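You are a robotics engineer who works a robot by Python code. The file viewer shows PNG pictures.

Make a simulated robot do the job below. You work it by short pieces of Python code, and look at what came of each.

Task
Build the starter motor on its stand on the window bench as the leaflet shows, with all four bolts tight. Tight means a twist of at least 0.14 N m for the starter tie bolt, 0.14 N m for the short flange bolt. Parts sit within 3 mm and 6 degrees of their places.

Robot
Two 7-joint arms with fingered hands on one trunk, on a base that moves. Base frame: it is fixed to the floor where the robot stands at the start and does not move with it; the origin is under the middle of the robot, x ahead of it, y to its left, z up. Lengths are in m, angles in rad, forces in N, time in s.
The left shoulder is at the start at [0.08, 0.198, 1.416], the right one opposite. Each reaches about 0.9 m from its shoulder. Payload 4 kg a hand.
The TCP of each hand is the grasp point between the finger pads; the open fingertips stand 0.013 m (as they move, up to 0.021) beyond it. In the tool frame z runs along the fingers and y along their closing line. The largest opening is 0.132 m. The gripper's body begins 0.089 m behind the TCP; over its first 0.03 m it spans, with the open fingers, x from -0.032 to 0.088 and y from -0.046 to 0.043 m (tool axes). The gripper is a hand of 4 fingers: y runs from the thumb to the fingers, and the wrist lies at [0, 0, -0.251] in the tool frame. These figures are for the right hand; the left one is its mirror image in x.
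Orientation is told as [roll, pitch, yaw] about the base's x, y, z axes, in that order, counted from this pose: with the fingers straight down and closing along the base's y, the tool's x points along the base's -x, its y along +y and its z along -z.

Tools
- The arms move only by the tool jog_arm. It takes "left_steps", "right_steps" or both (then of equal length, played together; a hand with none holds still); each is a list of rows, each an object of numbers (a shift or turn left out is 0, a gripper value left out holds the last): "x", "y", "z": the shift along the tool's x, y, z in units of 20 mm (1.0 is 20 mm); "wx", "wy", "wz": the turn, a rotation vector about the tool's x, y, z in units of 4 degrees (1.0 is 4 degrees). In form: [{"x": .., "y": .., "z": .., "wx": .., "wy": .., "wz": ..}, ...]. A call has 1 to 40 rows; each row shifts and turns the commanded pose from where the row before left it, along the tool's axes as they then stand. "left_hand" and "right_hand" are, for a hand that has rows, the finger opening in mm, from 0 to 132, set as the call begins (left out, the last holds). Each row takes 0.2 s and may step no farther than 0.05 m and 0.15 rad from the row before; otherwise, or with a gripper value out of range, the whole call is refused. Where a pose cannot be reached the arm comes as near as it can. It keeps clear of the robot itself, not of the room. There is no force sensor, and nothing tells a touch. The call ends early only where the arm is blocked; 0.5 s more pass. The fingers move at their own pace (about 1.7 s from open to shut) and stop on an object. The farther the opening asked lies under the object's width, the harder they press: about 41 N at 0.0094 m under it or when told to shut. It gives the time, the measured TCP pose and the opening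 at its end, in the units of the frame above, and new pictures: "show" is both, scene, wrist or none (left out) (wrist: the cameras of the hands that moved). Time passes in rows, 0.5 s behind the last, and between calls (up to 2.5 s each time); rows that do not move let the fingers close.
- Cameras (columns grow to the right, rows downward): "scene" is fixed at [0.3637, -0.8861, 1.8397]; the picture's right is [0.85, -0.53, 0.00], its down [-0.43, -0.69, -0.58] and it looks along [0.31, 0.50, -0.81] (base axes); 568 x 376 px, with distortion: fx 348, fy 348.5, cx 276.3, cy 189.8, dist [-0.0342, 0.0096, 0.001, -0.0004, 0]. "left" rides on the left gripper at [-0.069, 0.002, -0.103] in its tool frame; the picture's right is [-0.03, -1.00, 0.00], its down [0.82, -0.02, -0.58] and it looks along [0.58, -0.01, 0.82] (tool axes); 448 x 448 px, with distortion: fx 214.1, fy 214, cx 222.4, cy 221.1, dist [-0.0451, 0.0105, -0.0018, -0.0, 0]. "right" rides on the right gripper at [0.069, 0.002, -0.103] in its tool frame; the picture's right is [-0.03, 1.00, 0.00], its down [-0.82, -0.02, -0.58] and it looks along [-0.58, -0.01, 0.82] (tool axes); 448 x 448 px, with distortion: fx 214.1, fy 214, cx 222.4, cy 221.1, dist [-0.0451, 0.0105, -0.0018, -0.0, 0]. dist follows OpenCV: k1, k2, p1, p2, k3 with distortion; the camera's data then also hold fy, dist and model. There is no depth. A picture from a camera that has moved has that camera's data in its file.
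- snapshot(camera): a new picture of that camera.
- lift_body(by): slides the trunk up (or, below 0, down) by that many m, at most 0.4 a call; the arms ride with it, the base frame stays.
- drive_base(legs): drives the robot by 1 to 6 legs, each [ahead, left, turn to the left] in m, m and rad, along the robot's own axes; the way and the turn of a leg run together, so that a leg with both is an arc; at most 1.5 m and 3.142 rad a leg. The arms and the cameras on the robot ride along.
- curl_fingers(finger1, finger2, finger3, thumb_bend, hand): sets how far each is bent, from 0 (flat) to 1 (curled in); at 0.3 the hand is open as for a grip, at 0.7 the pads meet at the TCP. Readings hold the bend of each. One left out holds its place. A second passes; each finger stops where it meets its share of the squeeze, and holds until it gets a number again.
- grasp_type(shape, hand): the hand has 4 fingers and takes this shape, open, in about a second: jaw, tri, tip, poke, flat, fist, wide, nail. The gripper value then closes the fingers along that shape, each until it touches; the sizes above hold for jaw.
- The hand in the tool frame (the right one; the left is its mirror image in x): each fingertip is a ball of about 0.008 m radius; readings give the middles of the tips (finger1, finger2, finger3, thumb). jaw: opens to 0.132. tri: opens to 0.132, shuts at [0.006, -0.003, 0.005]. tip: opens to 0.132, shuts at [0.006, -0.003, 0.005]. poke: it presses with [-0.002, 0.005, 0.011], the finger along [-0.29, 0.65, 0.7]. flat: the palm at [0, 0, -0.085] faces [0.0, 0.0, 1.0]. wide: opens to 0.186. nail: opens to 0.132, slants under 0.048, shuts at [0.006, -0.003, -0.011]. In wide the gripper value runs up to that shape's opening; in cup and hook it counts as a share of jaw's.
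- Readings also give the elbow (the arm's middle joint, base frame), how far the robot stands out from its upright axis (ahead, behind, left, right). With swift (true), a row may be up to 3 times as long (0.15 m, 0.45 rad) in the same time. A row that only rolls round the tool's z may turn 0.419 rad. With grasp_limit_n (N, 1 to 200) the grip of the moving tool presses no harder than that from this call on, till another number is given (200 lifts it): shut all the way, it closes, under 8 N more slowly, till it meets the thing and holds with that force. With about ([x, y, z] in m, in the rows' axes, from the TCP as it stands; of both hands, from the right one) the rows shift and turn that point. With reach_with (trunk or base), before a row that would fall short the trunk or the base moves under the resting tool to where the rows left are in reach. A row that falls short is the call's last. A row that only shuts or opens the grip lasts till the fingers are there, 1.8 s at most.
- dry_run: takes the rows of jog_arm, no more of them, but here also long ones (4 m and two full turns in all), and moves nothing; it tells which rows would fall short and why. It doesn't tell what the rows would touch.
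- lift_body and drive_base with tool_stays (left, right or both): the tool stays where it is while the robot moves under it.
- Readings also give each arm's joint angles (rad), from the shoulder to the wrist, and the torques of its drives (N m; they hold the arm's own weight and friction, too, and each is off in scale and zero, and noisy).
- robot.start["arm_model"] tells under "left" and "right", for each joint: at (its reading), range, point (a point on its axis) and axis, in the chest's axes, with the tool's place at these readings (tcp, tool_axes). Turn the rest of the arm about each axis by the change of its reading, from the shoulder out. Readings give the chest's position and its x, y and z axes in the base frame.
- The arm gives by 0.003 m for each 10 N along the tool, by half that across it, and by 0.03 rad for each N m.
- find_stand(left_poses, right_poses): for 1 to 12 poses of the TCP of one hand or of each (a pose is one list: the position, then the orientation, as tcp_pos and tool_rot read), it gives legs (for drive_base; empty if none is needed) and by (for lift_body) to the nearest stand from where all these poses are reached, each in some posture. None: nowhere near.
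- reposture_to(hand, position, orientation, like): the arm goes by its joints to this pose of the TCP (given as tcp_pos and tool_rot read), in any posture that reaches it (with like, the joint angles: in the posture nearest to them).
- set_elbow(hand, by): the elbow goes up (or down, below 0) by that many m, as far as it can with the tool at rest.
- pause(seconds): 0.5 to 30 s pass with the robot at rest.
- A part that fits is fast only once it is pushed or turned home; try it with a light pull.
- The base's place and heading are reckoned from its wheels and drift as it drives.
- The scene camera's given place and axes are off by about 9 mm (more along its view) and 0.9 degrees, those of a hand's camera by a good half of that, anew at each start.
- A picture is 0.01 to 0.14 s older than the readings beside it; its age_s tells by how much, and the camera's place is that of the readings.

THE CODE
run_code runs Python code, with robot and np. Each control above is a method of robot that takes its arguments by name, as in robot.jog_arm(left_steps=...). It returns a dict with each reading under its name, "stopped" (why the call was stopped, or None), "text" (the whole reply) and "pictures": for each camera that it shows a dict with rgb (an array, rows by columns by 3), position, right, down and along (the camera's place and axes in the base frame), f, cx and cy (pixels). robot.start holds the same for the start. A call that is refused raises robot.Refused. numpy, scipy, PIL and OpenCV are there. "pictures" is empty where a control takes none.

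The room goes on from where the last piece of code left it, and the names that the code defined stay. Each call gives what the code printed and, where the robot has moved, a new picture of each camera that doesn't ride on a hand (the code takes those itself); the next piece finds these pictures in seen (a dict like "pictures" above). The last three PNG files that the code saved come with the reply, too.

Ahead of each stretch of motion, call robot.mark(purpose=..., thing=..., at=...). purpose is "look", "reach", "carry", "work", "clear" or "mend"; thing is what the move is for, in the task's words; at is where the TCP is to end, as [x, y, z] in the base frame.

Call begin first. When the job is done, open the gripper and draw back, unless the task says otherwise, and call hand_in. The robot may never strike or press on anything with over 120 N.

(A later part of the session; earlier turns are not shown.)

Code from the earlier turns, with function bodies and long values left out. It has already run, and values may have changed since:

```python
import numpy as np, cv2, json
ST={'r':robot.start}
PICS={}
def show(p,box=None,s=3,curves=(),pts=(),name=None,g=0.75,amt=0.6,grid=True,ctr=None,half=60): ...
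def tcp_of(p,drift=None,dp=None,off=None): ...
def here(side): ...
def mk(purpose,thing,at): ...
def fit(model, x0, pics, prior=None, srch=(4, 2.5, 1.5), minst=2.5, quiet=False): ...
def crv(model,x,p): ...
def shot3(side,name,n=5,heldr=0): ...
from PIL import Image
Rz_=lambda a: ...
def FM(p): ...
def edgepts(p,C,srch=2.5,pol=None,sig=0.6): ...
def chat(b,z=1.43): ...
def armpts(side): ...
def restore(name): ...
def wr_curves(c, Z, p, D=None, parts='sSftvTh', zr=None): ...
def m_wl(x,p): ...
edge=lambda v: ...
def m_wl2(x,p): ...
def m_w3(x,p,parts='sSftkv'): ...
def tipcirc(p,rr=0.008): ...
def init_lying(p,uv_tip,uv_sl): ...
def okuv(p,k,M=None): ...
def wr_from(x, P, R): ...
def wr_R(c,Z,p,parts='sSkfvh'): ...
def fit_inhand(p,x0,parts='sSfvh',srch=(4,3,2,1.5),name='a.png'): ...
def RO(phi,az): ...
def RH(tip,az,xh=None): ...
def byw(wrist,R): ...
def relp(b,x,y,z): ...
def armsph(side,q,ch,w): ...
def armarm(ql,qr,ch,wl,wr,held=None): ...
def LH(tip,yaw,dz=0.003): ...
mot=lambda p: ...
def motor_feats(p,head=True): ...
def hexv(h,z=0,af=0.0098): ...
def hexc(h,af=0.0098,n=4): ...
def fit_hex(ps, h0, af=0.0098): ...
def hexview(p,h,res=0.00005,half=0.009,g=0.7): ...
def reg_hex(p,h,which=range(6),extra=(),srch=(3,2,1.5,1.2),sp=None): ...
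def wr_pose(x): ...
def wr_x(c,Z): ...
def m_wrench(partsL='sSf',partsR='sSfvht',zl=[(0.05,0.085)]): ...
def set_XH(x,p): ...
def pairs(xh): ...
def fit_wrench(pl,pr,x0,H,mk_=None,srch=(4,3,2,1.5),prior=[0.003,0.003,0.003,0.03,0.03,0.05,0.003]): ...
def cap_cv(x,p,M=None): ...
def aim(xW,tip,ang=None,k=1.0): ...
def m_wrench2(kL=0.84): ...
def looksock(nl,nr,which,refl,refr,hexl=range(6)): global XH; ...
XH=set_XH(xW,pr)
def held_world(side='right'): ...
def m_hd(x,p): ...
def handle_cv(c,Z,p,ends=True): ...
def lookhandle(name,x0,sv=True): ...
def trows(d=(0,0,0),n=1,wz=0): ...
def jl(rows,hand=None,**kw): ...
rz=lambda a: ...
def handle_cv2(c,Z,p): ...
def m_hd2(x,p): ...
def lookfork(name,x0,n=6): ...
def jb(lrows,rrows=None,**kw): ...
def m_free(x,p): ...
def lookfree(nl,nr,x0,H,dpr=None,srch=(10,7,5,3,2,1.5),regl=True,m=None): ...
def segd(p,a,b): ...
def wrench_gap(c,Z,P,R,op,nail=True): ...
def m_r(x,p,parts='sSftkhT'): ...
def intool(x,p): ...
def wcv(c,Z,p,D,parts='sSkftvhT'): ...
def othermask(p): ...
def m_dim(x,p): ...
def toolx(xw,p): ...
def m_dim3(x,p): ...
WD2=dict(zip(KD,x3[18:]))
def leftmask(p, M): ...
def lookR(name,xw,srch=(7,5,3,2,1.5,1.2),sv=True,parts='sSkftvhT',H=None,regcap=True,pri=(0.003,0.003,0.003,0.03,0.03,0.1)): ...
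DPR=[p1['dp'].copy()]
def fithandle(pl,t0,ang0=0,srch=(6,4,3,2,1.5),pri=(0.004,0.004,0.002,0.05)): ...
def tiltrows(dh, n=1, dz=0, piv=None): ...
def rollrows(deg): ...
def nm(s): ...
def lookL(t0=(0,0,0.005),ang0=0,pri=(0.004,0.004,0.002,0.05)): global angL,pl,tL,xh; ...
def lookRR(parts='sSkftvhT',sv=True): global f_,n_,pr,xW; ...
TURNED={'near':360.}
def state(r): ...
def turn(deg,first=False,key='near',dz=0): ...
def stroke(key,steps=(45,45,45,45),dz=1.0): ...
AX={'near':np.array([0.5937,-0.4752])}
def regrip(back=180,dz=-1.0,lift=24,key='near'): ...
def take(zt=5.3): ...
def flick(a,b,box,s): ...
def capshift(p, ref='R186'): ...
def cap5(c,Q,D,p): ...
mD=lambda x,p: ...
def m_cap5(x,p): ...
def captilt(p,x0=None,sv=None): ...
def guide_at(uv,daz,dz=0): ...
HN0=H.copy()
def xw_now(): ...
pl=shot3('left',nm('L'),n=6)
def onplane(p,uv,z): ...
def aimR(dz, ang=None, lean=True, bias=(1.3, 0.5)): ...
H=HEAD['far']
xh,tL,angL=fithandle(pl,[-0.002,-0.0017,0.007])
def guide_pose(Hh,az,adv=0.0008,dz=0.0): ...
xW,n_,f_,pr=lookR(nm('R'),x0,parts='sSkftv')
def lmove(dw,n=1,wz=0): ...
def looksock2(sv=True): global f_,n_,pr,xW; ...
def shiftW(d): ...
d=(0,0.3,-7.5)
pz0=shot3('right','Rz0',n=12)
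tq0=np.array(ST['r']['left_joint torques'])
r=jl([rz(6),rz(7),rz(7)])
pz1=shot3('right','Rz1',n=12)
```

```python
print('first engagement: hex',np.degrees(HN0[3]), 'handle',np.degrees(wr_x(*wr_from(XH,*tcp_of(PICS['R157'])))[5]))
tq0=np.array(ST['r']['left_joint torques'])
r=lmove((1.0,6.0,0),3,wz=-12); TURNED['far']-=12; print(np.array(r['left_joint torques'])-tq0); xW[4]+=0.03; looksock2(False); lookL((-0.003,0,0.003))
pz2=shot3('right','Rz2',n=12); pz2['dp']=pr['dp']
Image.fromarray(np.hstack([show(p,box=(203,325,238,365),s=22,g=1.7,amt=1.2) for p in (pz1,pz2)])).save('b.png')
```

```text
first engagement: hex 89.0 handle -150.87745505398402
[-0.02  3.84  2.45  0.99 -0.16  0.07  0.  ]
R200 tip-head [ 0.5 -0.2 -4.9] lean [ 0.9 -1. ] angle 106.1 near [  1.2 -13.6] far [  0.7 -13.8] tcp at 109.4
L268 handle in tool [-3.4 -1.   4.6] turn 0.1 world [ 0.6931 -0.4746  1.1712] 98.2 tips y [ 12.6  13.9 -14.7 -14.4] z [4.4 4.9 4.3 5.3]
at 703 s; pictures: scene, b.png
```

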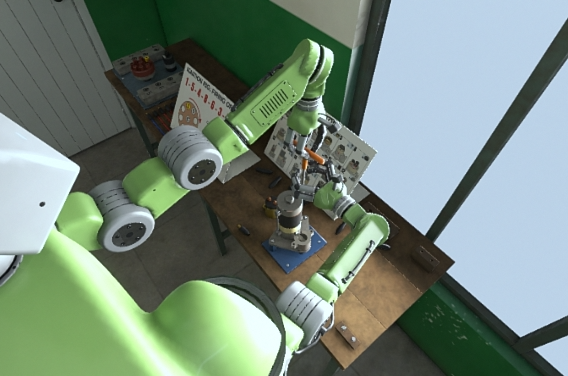

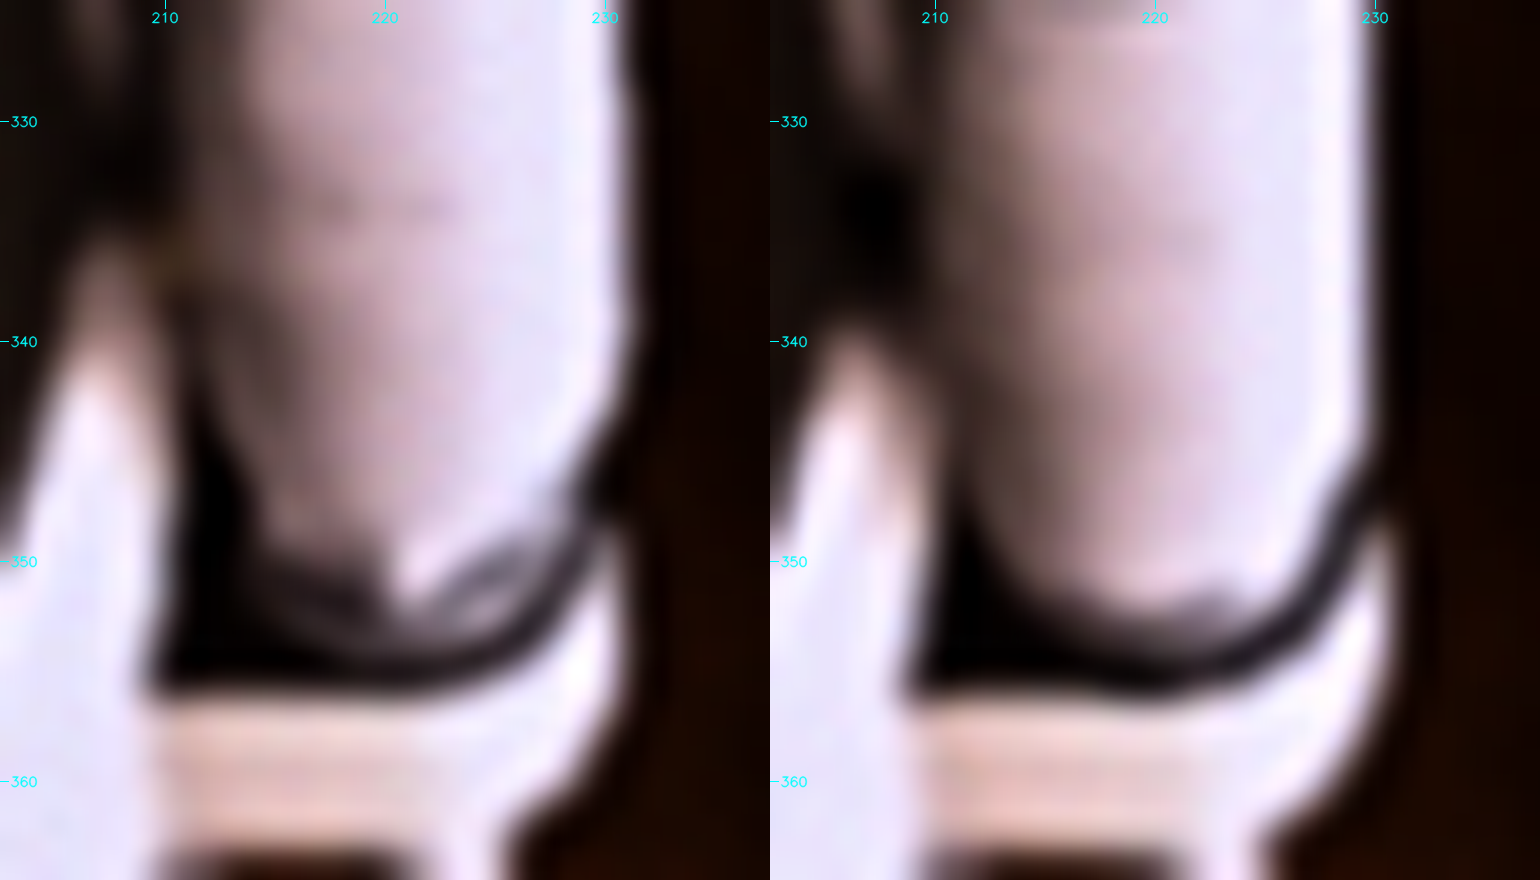

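```python
AX['far']=H[:2].copy()
P,R=here('left'); print(P); tq0=np.array(ST['r']['left_joint torques'])
mk('work','starter tie bolt',np.r_[AX['far'],P[2]-0.004])
d=np.r_[(AX['far']-P[:2])*1000*0.7,-4.6]; r=lmove(d,2); print(np.array(r['left_joint torques'])-tq0); shiftW((0,0,-4)); looksock2(); lookL((-0.003,0,0.004))
assert xW[2]-H[2]<-0.007
P,R=here('left'); yaw=np.degrees(np.arctan2(R[1,0],R[0,0])); print(P,yaw)
tau,tw=turn(yaw+178,False,'far'); lookL((-0.003,0,0.004)); lookRR()
```

```text
[ 0.6936 -0.4711  1.1758]
[ 0.47 -0.11 -0.79 -0.17  0.25  0.05  0.06]
R201 tip-head [  0.1   2.8 -19. ] lean [-0.2  3.2] angle 106.1 near [-0.8 -0.4] far [-0.7 -3.3] tcp at 124.0
b.png R201 box (185, 300, 255, 370) s 13
L269 handle in tool [-3.4 -0.9  4.3] turn -0.3 world [ 0.6899 -0.4782  1.1686] 98.5 tips y [ 12.9  13.9 -14.7 -14.4] z [5.1 4.9 4.3 5.3]
[ 0.6903 -0.4747  1.1729] 98.23002269344623
turned 284.23002269344624    tau7 0.05 j7 -2.382 finger twist 0.2 tips y [ 12.9  13.5 -14.7 -14.4] z [5.1 3.9 4.3 5.3]
L270 handle in tool [-3.3 -0.8  4. ] turn -0.7 world [ 0.6936 -0.4749  1.1687] -177.6 tips y [ 12.9  13.5 -14.7 -14.4] z [5.1 3.9 4.3 5.3]
R202 tip-head [  1.8   4.6 -20.4] lean [-0.5  4. ] angle -178.2 near [0.3 3. ] far [ 0.6 -0.3] tcp at 125.4
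at 707 s; pictures: scene, b.png, a.png
```

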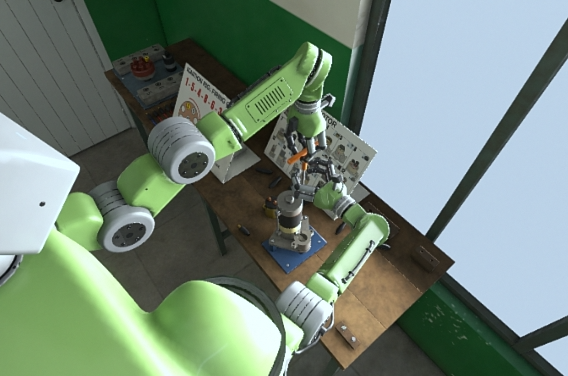

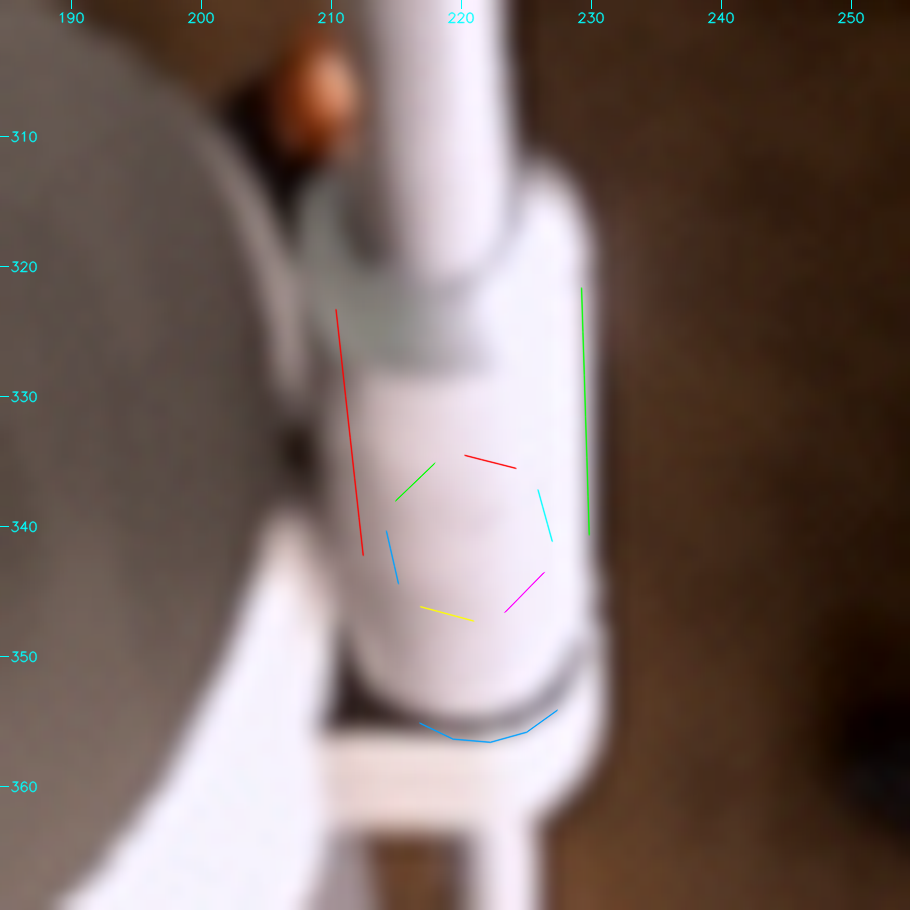

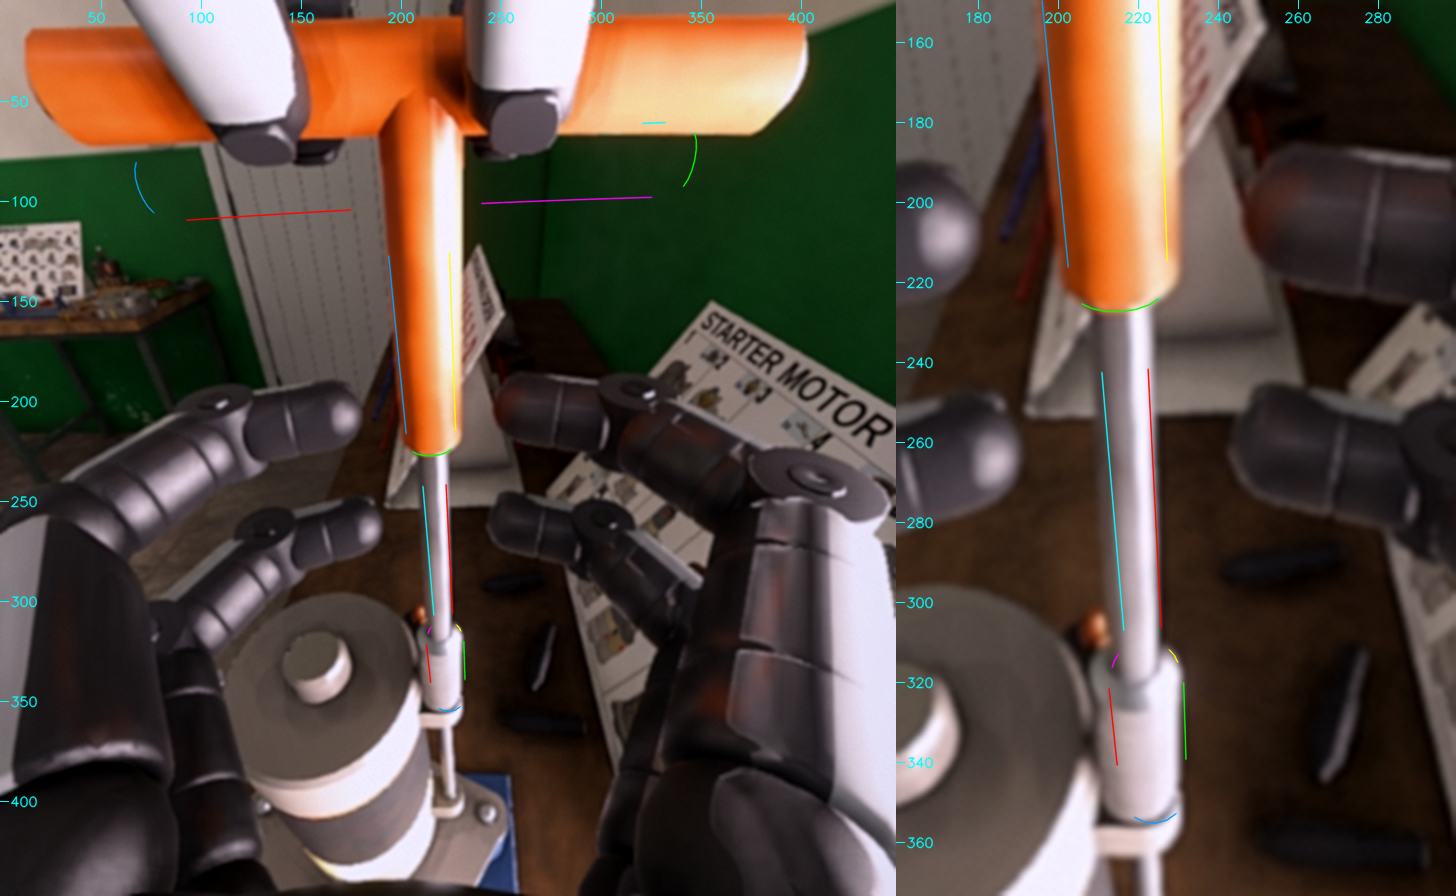

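```python
def nominal(dz,ang):
    P,R=here('right'); f=R[:,2].copy(); f[2]=0; f/=np.linalg.norm(f)
    return np.r_[H[:3]+f*0.001+[0,0,dz],-np.radians(1.35)*f[:2],ang]
def refitR(p,x0,parts='sSkftvhT',srch=(7,5,3,2,1.5,1.2),pri=(0.002,0.002,0.002,0.02,0.02,0.05)):
    M=leftmask(p,FM(p).copy()); m=lambda x,p:[okuv(p,k,M) for k in wcv(*wr_pose(x),p,WD2,parts)]
    x=fit(m,x0,[p],prior=pri,srch=srch,quiet=True); n,f=intool(x,p)
    Image.fromarray(np.hstack([show(p,s=2,curves=crv(m,x,p),g=1.2),show(p,box=(160,150,300,374),s=4,curves=crv(m,x,p),g=1.1)])).save('a.png'); return x,n,f
x0=nominal(-0.009,xh[3]); x0[3]+=0.02
xW,n_,f_=refitR(pr,x0)
```

```text
tip-head [ 0.3 -1.4 -8.6] lean [ 1.  -0.4] angle -178.0 near [  1.7 -13.9] far [  1.2 -14.5] tcp at 112.9
at 707 s; pictures: a.png
```

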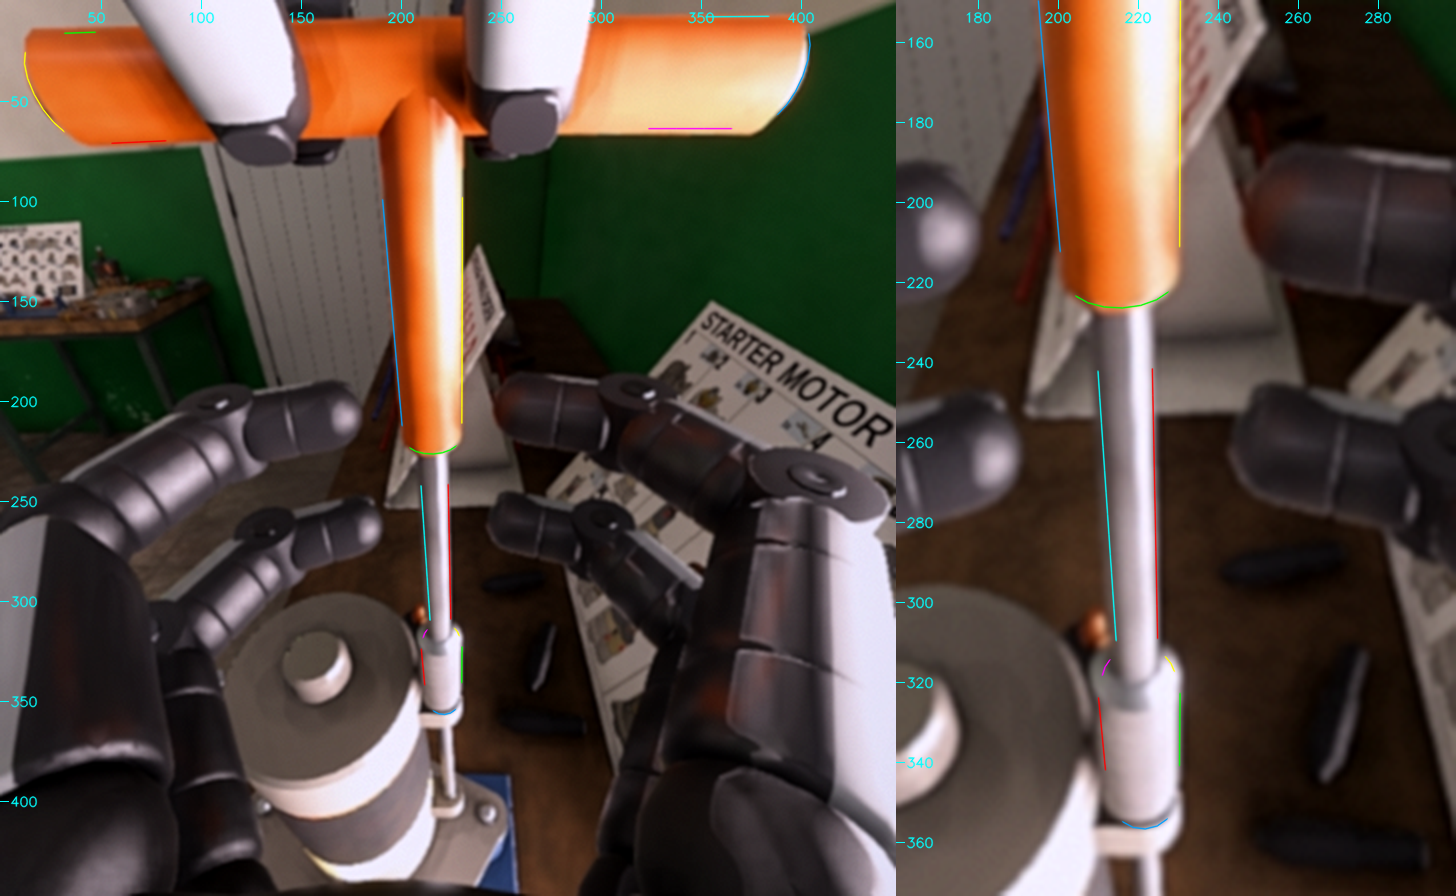

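```python
def edge_score(m,x,p):
    s=0
    for c in m(x,p):
        k,w=c if isinstance(c,tuple) else (c,np.ones(len(c)))
        e,n,st=edgepts(p,k,1.2); s+=(np.minimum(st,25)*w).sum()
    return s
def lookL(t0=(0,0,0.005),ang0=0,multi=True):
    global xh,tL,angL,pl
    pl=shot3('left',nm('L'),n=6); P,R=tcp_of(pl); best=None
    for dx in ((-0.0035,0,0.0035) if multi else (0,)):
        x=fit(m_hd,np.r_[P+R@(np.array(t0)+[dx,0,0]),np.arctan2(R[1,0],R[0,0])-np.radians(ang0)],[pl],prior=(0.004,0.004,0.002,0.06),srch=(6,4,3,2,1.5),quiet=True); s=edge_score(m_hd,x,pl)
        if best is None or s>best[0]: best=(s,x)
    xh=best[1]; tL=R.T@(xh[:3]-P); a=R.T@Rz_(xh[3])[:,0]; angL=np.degrees(np.arctan(a[1]/a[0]))
    print(pl['name'],'handle',(tL*1000).round(1),'turn',angL.round(1),'world',xh[:3].round(4),np.degrees(xh[3]).round(1)); return tL,angL
def lookRR(parts='sSkftvhT',sv=True):
    global xW,n_,f_,pr
    x0=xW.copy(); x0[5]=xh[3]; pri=(0.002,0.002,0.002,0.02,0.02,0.05) if 'h' in parts else (0.001,0.001,0.001,0.008,0.008,0.05)
    xW,n_,f_,pr=lookR(nm('R'),x0,parts=parts,sv=sv,pri=pri); return n_,f_
def stroke(key,steps=(45,45,45,45),dz=0.8,lim=0.1):
    take(); hit=False
    for i,a in enumerate(steps):
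        tau,tw=turn(a,i==0,key,dz if i==0 else 0); lookL(ang0=np.clip(tw,-25,25))
        if tau<0.08-lim or angL<-5: hit=True; break
    lookRR('sSkftv' if hit and i<len(steps)-1 else 'sftvhT')
    ok=abs(n_[1])<0.003 and abs(n_[2]+0.0135)<0.002
    return hit,ok
DPR[0]=pr['dp'].copy()
for k in range(3):
    regrip(dz=-0.3,key='far')
    hit,ok=stroke('far',steps=(180,))
    if hit or not ok: break
print(hit,ok)
```

```text
right tips [ 12.6   8.6 -10.  -11.8] [-12.2 -11.8 -11.4 -11.5]
L271 handle [2.5 0.8 8. ] turn -0.0 world [ 0.6922 -0.4747  1.1656] 1.9
turned 464.23002269344624    tau7 0.09 j7 -2.381 finger twist -0.6 tips y [ 13.4  13.4 -13.6 -12.9] z [4.3 3.3 3.  3.3]
L272 handle [ 2.5 -0.7  4.7] turn -0.8 world [ 0.6882 -0.4758  1.1655] -177.4
R203 tip-head [-0.2 -1.8 -8.9] lean [ 0.9 -1.1] angle -179.1 near [  1.1 -15.3] far [  0.4 -15.3] tcp at 112.8
right tips [ 10.6   8.  -12.  -16.6] [-12.2 -10.5 -11.1 -11.1]
L273 handle [ 0.2 -0.6  5.2] turn -1.0 world [ 0.6905 -0.4744  1.1664] 2.7
turned 644.2300226934462    tau7 0.1 j7 -2.482 finger twist -0.4 tips y [ 13.4  13.4 -12.7 -12.2] z [3.4 4.3 3.9 4. ]
L274 handle [ 0.1 -0.3  4.2] turn -0.4 world [ 0.6887 -0.4763  1.1654] -178.1
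R204 tip-head [  0.4   0.1 -10.9] lean [-0.1 -1.2] angle -178.4 near [ -0.7 -14.3] far [ -0.8 -14.3] tcp at 115.0
right tips [ 11.1   8.2 -11.5 -14.5] [-11.1 -10.6 -10.6 -12.5]
L275 handle [3.  1.9 5.4] turn -0.5 world [ 0.6919 -0.4747  1.1652] 2.4
turned 824.2300226934462    tau7 0.11 j7 -2.471 finger twist -0.1 tips y [ 12.8  12.3 -12.6 -13. ] z [3.4 3.7 3.8 3.8]
L276 handle [ 2.6 -0.7  3.9] turn -0.3 world [ 0.6879 -0.4775  1.1646] -177.9
R205 tip-head [  0.5   0.5 -11. ] lean [-0.6 -1.3] angle -178.5 near [ -2.1 -14.3] far [ -1.8 -14.3] tcp at 114.7
False True
at 735 s; pictures: scene, a.png
```

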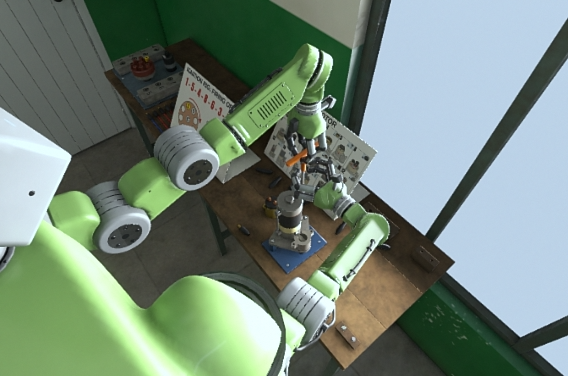

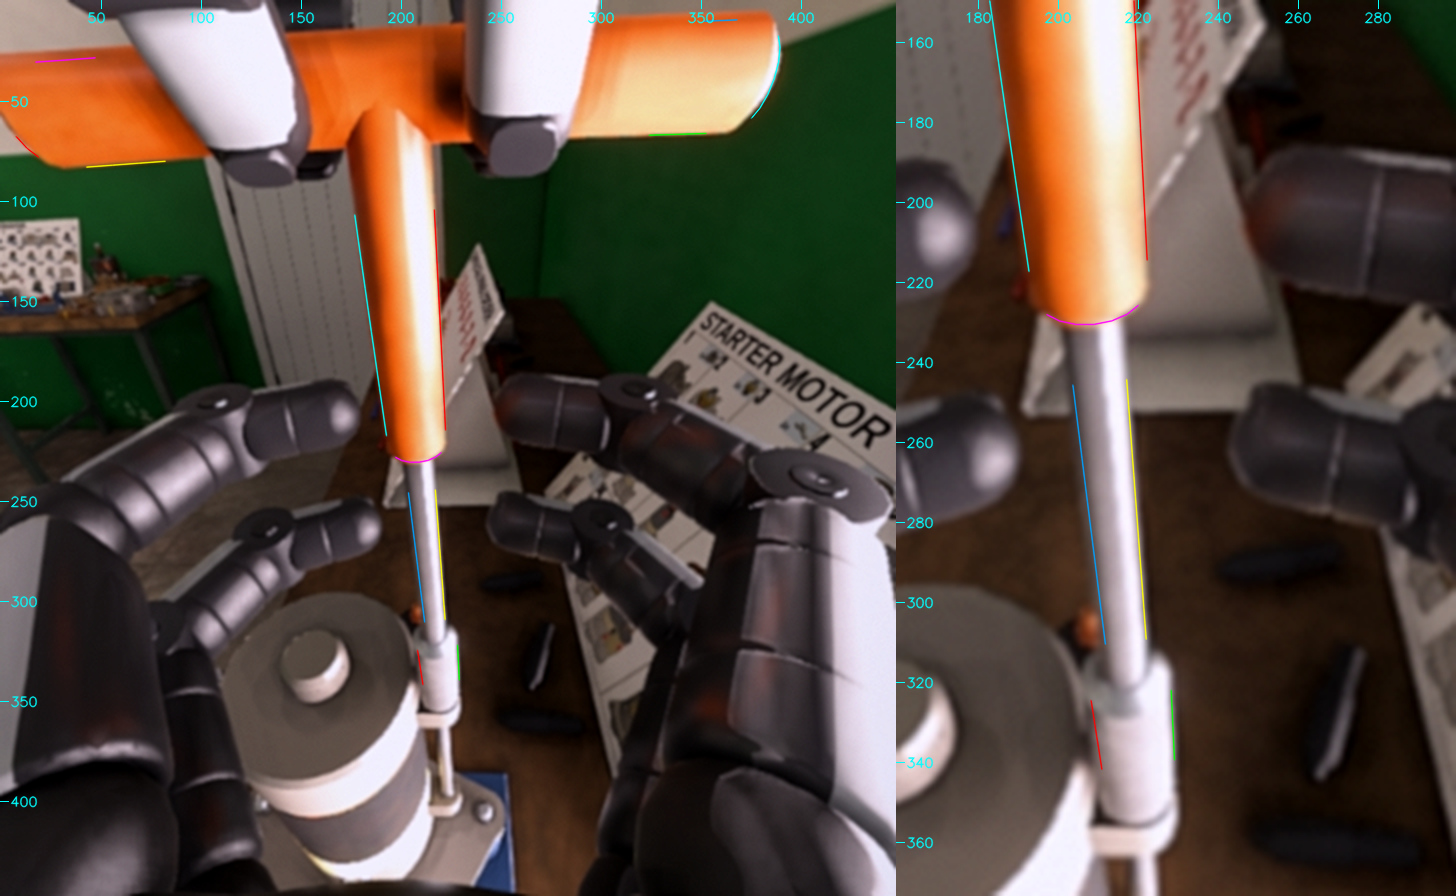

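```python
AX['far']=np.array([0.6912,-0.4745])
for steps in ((180,),(90,90),(60,40,40,40)):
    regrip(dz=-0.8,key='far')
    hit,ok=stroke('far',steps=steps)
    if hit or not ok: break
print(hit,ok)
Image.fromarray(np.hstack([flick(PICS['R202'],pr,(100,280,270,448),5),show(pr,box=(100,280,270,448),s=5)])).save('b.png')
```

```text
right tips [ 11.5   6.5 -14.6 -20.9] [-10.9  -9.5 -10.7  -9.6]
L277 handle [-1.8  2.4  5. ] turn -0.3 world [ 0.6888 -0.4769  1.166 ] 2.1
turned 1004.2300226934462    tau7 0.12 j7 -2.429 finger twist -0.6 tips y [ 13.6  12.1 -12.7 -13.5] z [4.1 3.6 3.3 3.8]
L278 handle [-1.8 -0.7  3.7] turn -0.8 world [ 0.6924 -0.4773  1.1651] -177.6
R206 tip-head [  0.9  -0.6 -10.9] lean [-1.  -1.3] angle -174.7 near [ -2.4 -15. ] far [ -2. -15.] tcp at 114.6
right tips [ 12.7   9.4 -10.7 -12.7] [-11.8 -10.7 -11.7 -11.1]
L279 handle [0.3 4.7 4.6] turn -0.8 world [ 0.6922 -0.4791  1.1653] 2.6
turned 1094.2300226934462    tau7 0.06 j7 -0.859 finger twist -2.1 tips y [ 14.1  12.5 -14.  -12.9] z [4.  4.4 4.4 4.1]
L280 handle [ 2.9 -0.2  5.9] turn -0.0 world [ 0.6912 -0.481   1.1632] -88.4
turned 1184.2300226934462    tau7 0.1 j7 -2.431 finger twist -2.1 tips y [ 14.1  12.5 -14.  -12.9] z [4.  4.4 4.4 4.1]
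L281 handle [ 2.7 -0.4  4.9] turn 0.0 world [ 0.6887 -0.478   1.1637] -178.3
R207 tip-head [  0.6  -0.9 -12.1] lean [-0.1 -1.3] angle -178.1 near [ -0.7 -15.8] far [ -0.8 -15.7] tcp at 116.3
False False
at 754 s; pictures: scene, a.png, b.png
```

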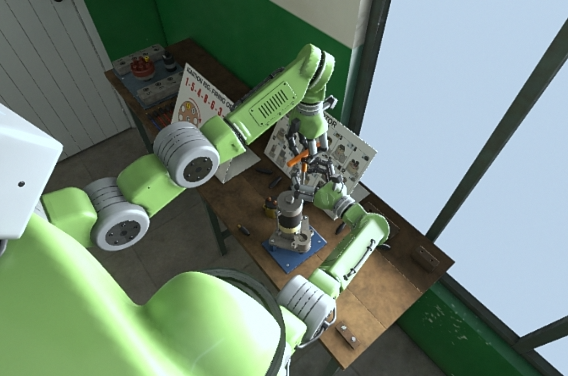

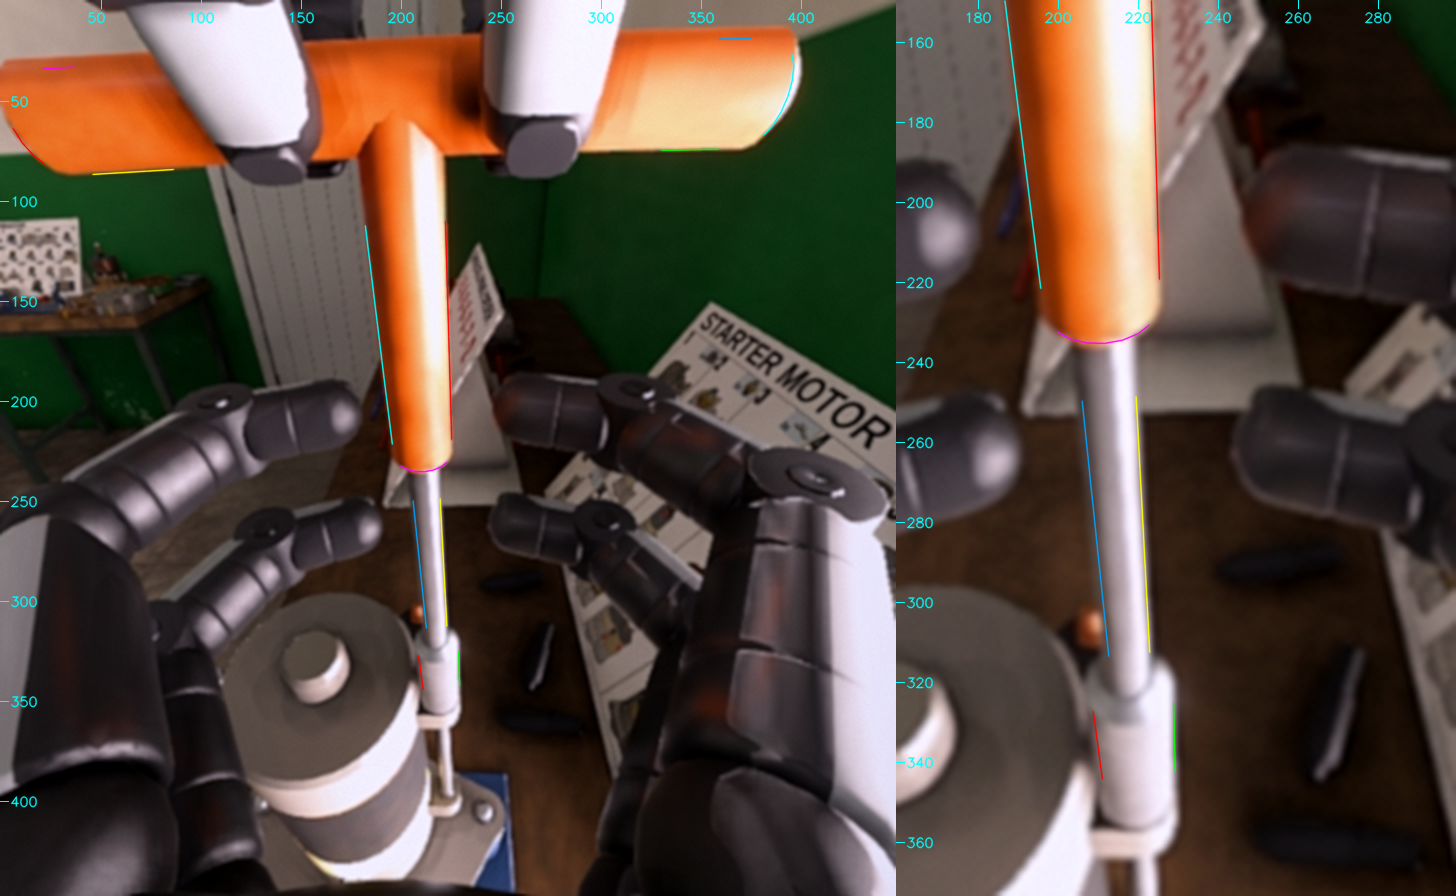

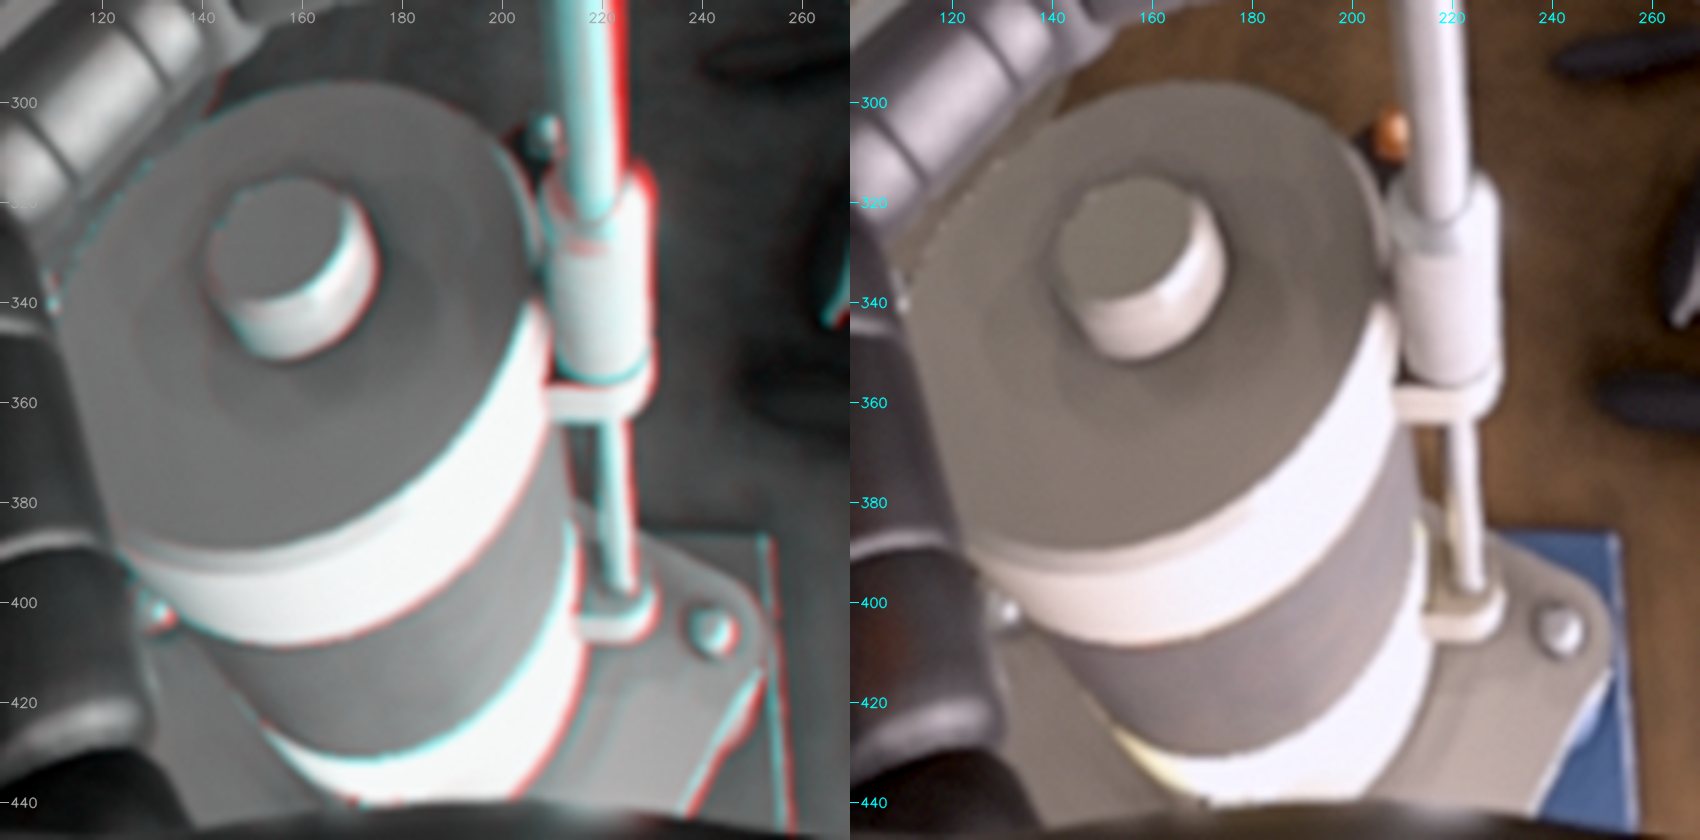

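```python
def centre(zt=-0.0135,thr=0.0012):
    P,R=here('right'); e=np.array([0,-n_[1],zt-n_[2]]); e[np.abs(e)<[1,0.002,thr]]=0
    if e.any():
        d=R@e*1000*190/132*0.85; d[2]=0; lmove(d,1); xW[3:5]+=d[:2]/190; lookRR('sftvhT')
centre()
for steps in ((45,45,45,45),):
    regrip(dz=-0.3,key='far')
    hit,ok=stroke('far',steps=steps)
print(hit,ok)
Image.fromarray(np.hstack([flick(PICS['R207'],pr,(100,280,270,448),5),show(pr,box=(100,280,270,448),s=5)])).save('b.png')
```

```text
R208 tip-head [  0.4   0.7 -12.2] lean [-0.1 -1.2] angle -178.5 near [ -0.8 -14.2] far [ -0.9 -14.2] tcp at 115.9
right tips [ 10.9   8.6 -10.9 -14.9] [-12.3 -10.4 -11.4 -12. ]
L282 handle [-0.2  1.   6.8] turn -0.2 world [ 0.6905 -0.4758  1.163 ] 1.8
turned 1229.2300226934462    tau7 0.16 j7 -0.105 finger twist -1.4 tips y [ 14.3  12.9 -13.2 -12.8] z [5.2 4.4 4.  4.6]
L283 handle [-0.4  0.1  3.9] turn -0.9 world [ 0.6903 -0.4752  1.1636] -42.8
turned 1274.2300226934462    tau7 0.09 j7 -0.864 finger twist -0.5 tips y [ 13.1  12.9 -13.2 -12.8] z [5.  4.4 4.  4.6]
L284 handle [-0.5 -0.   3.6] turn -0.9 world [ 0.6914 -0.475   1.1641] -87.5
turned 1319.2300226934462    tau7 0.13 j7 -1.651 finger twist -1.9 tips y [ 14.7  12.9 -13.6 -13. ] z [5.  4.4 3.1 5.2]
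L285 handle [-0.5 -0.3  3.4] turn -1.4 world [ 0.6933 -0.4757  1.1641] -131.8
turned 1364.2300226934462    tau7 0.1 j7 -2.41 finger twist -2.1 tips y [ 13.1  12.3 -13.6 -11.8] z [4.9 3.9 3.1 5.2]
L286 handle [-0.6 -0.5  3.2] turn -2.1 world [ 0.6926 -0.4764  1.163 ] -176.2
R209 tip-head [  0.7   0.2 -12.5] lean [ 0.8 -1.1] angle -176.4 near [  1.1 -14.9] far [  0.5 -14.9] tcp at 116.3
False True
at 765 s; pictures: scene, a.png, b.png
```

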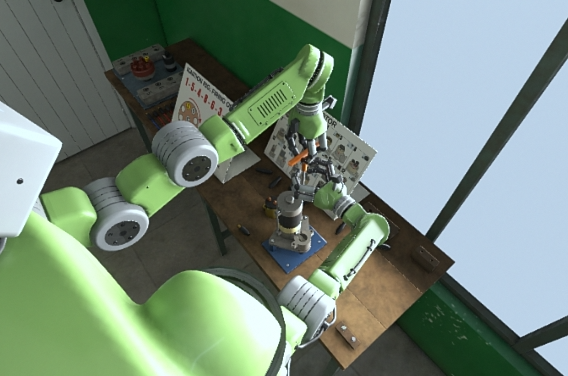

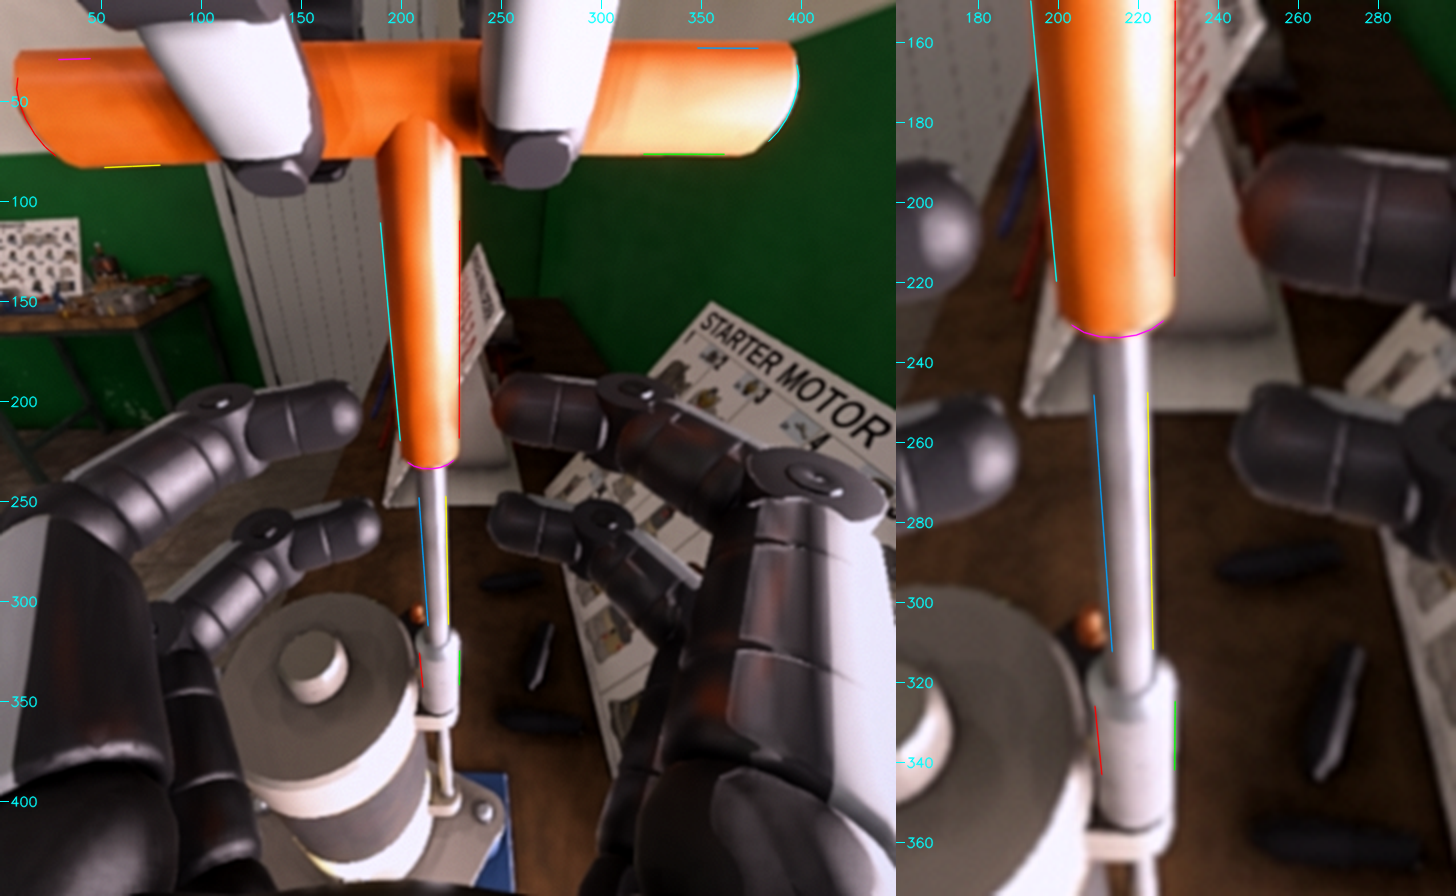

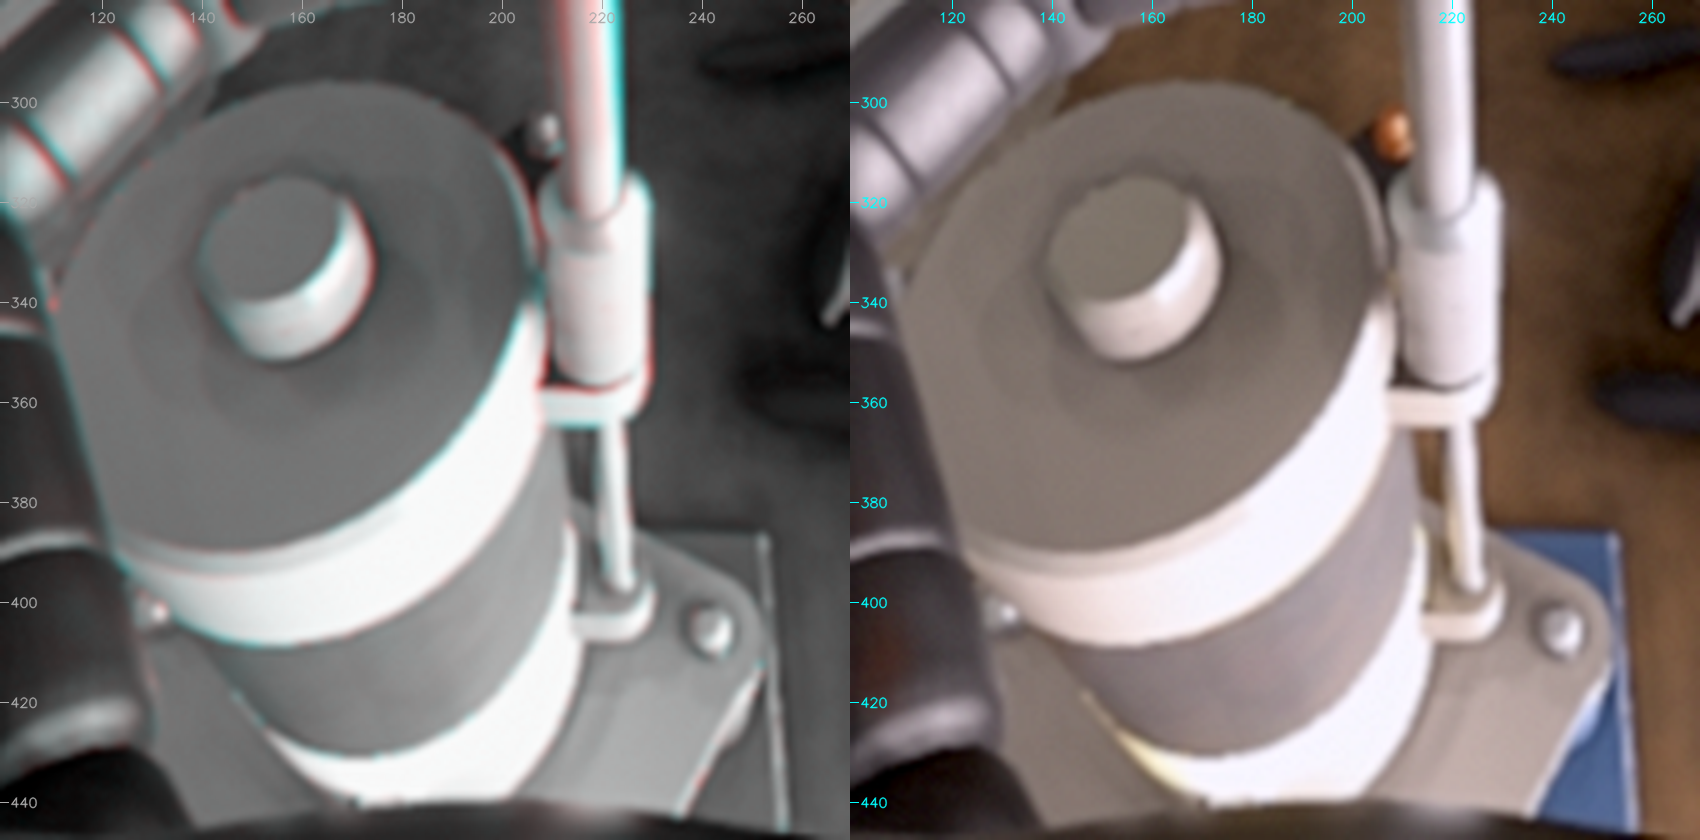

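```python
centre(thr=0.0018)
regrip(dz=-1.8,key='far'); take()
for i in range(6):
    tau,tw=turn(30,i==0,'far',0.5 if i==0 else 0); lookL(ang0=np.clip(tw,-25,25))
    if angL<-12 or tau<-0.16: break
lookRR('sftv' if i<5 else 'sftvhT')
Image.fromarray(np.hstack([flick(PICS['R207'],pr,(100,280,270,448),5),show(pl,s=2,curves=crv(m_hd,xh,pl))[:840]])).save('b.png')
```

```text
right tips [ 13.5   8.7 -11.5 -12.2] [-11.6 -10.6 -11.8 -10.2]
L287 handle [3.1 2.5 7.3] turn -3.5 world [ 0.694  -0.4766  1.162 ] 5.2
turned 1394.2300226934462    tau7 0.06 j7 0.106 finger twist -1.2 tips y [ 15.1  14.7 -15.5 -14.4] z [6.4 5.  6.2 6.4]
L288 handle [ 2.2 -0.1  5.6] turn -5.4 world [ 0.693  -0.4764  1.1631] -22.7
turned 1424.2300226934462    tau7 0.03 j7 -0.344 finger twist -1.4 tips y [ 15.5  14.7 -15.4 -14.4] z [5.4 5.  5.  6.4]
L289 handle [ 1.9 -0.3  4.4] turn -5.5 world [ 0.6917 -0.4768  1.1626] -52.7
turned 1454.2300226934462    tau7 -0.04 j7 -0.841 finger twist -1.3 tips y [ 16.1  14.7 -14.6 -14.4] z [6.4 5.  6.1 6.4]
L290 handle [ 5.5 -0.   3. ] turn -0.0 world [ 0.6913 -0.4814  1.1634] -88.1
turned 1484.2300226934462    tau7 -0.04 j7 -1.361 finger twist -0.2 tips y [ 14.8  14.7 -14.6 -14.4] z [5.9 5.  6.1 6.4]
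L291 handle [ 2.1 -0.2  5.7] turn -4.5 world [ 0.6905 -0.4783  1.1615] -113.8
turned 1514.2300226934462    tau7 -0.07 j7 -1.897 finger twist -1.0 tips y [ 14.7  14.7 -15.7 -14.4] z [5.  5.  5.4 6.4]
L292 handle [ 1.8 -0.7  4.4] turn -7.3 world [ 0.6901 -0.4779  1.1624] -140.6
turned 1544.2300226934462    tau7 -0.06 j7 -2.424 finger twist -1.4 tips y [ 14.9  14.7 -16.  -14.4] z [5.6 5.  6.5 6.4]
L293 handle [-0.2 -0.4  3.1] turn -1.9 world [ 0.6905 -0.4771  1.164 ] -176.1
R210 tip-head [  0.9  -0.9 -12.9] lean [ 0.  -0.9] angle -176.6 near [ -0.5 -15.1] far [ -0.7 -15.3] tcp at 117.1
at 777 s; pictures: scene, a.png, b.png
```

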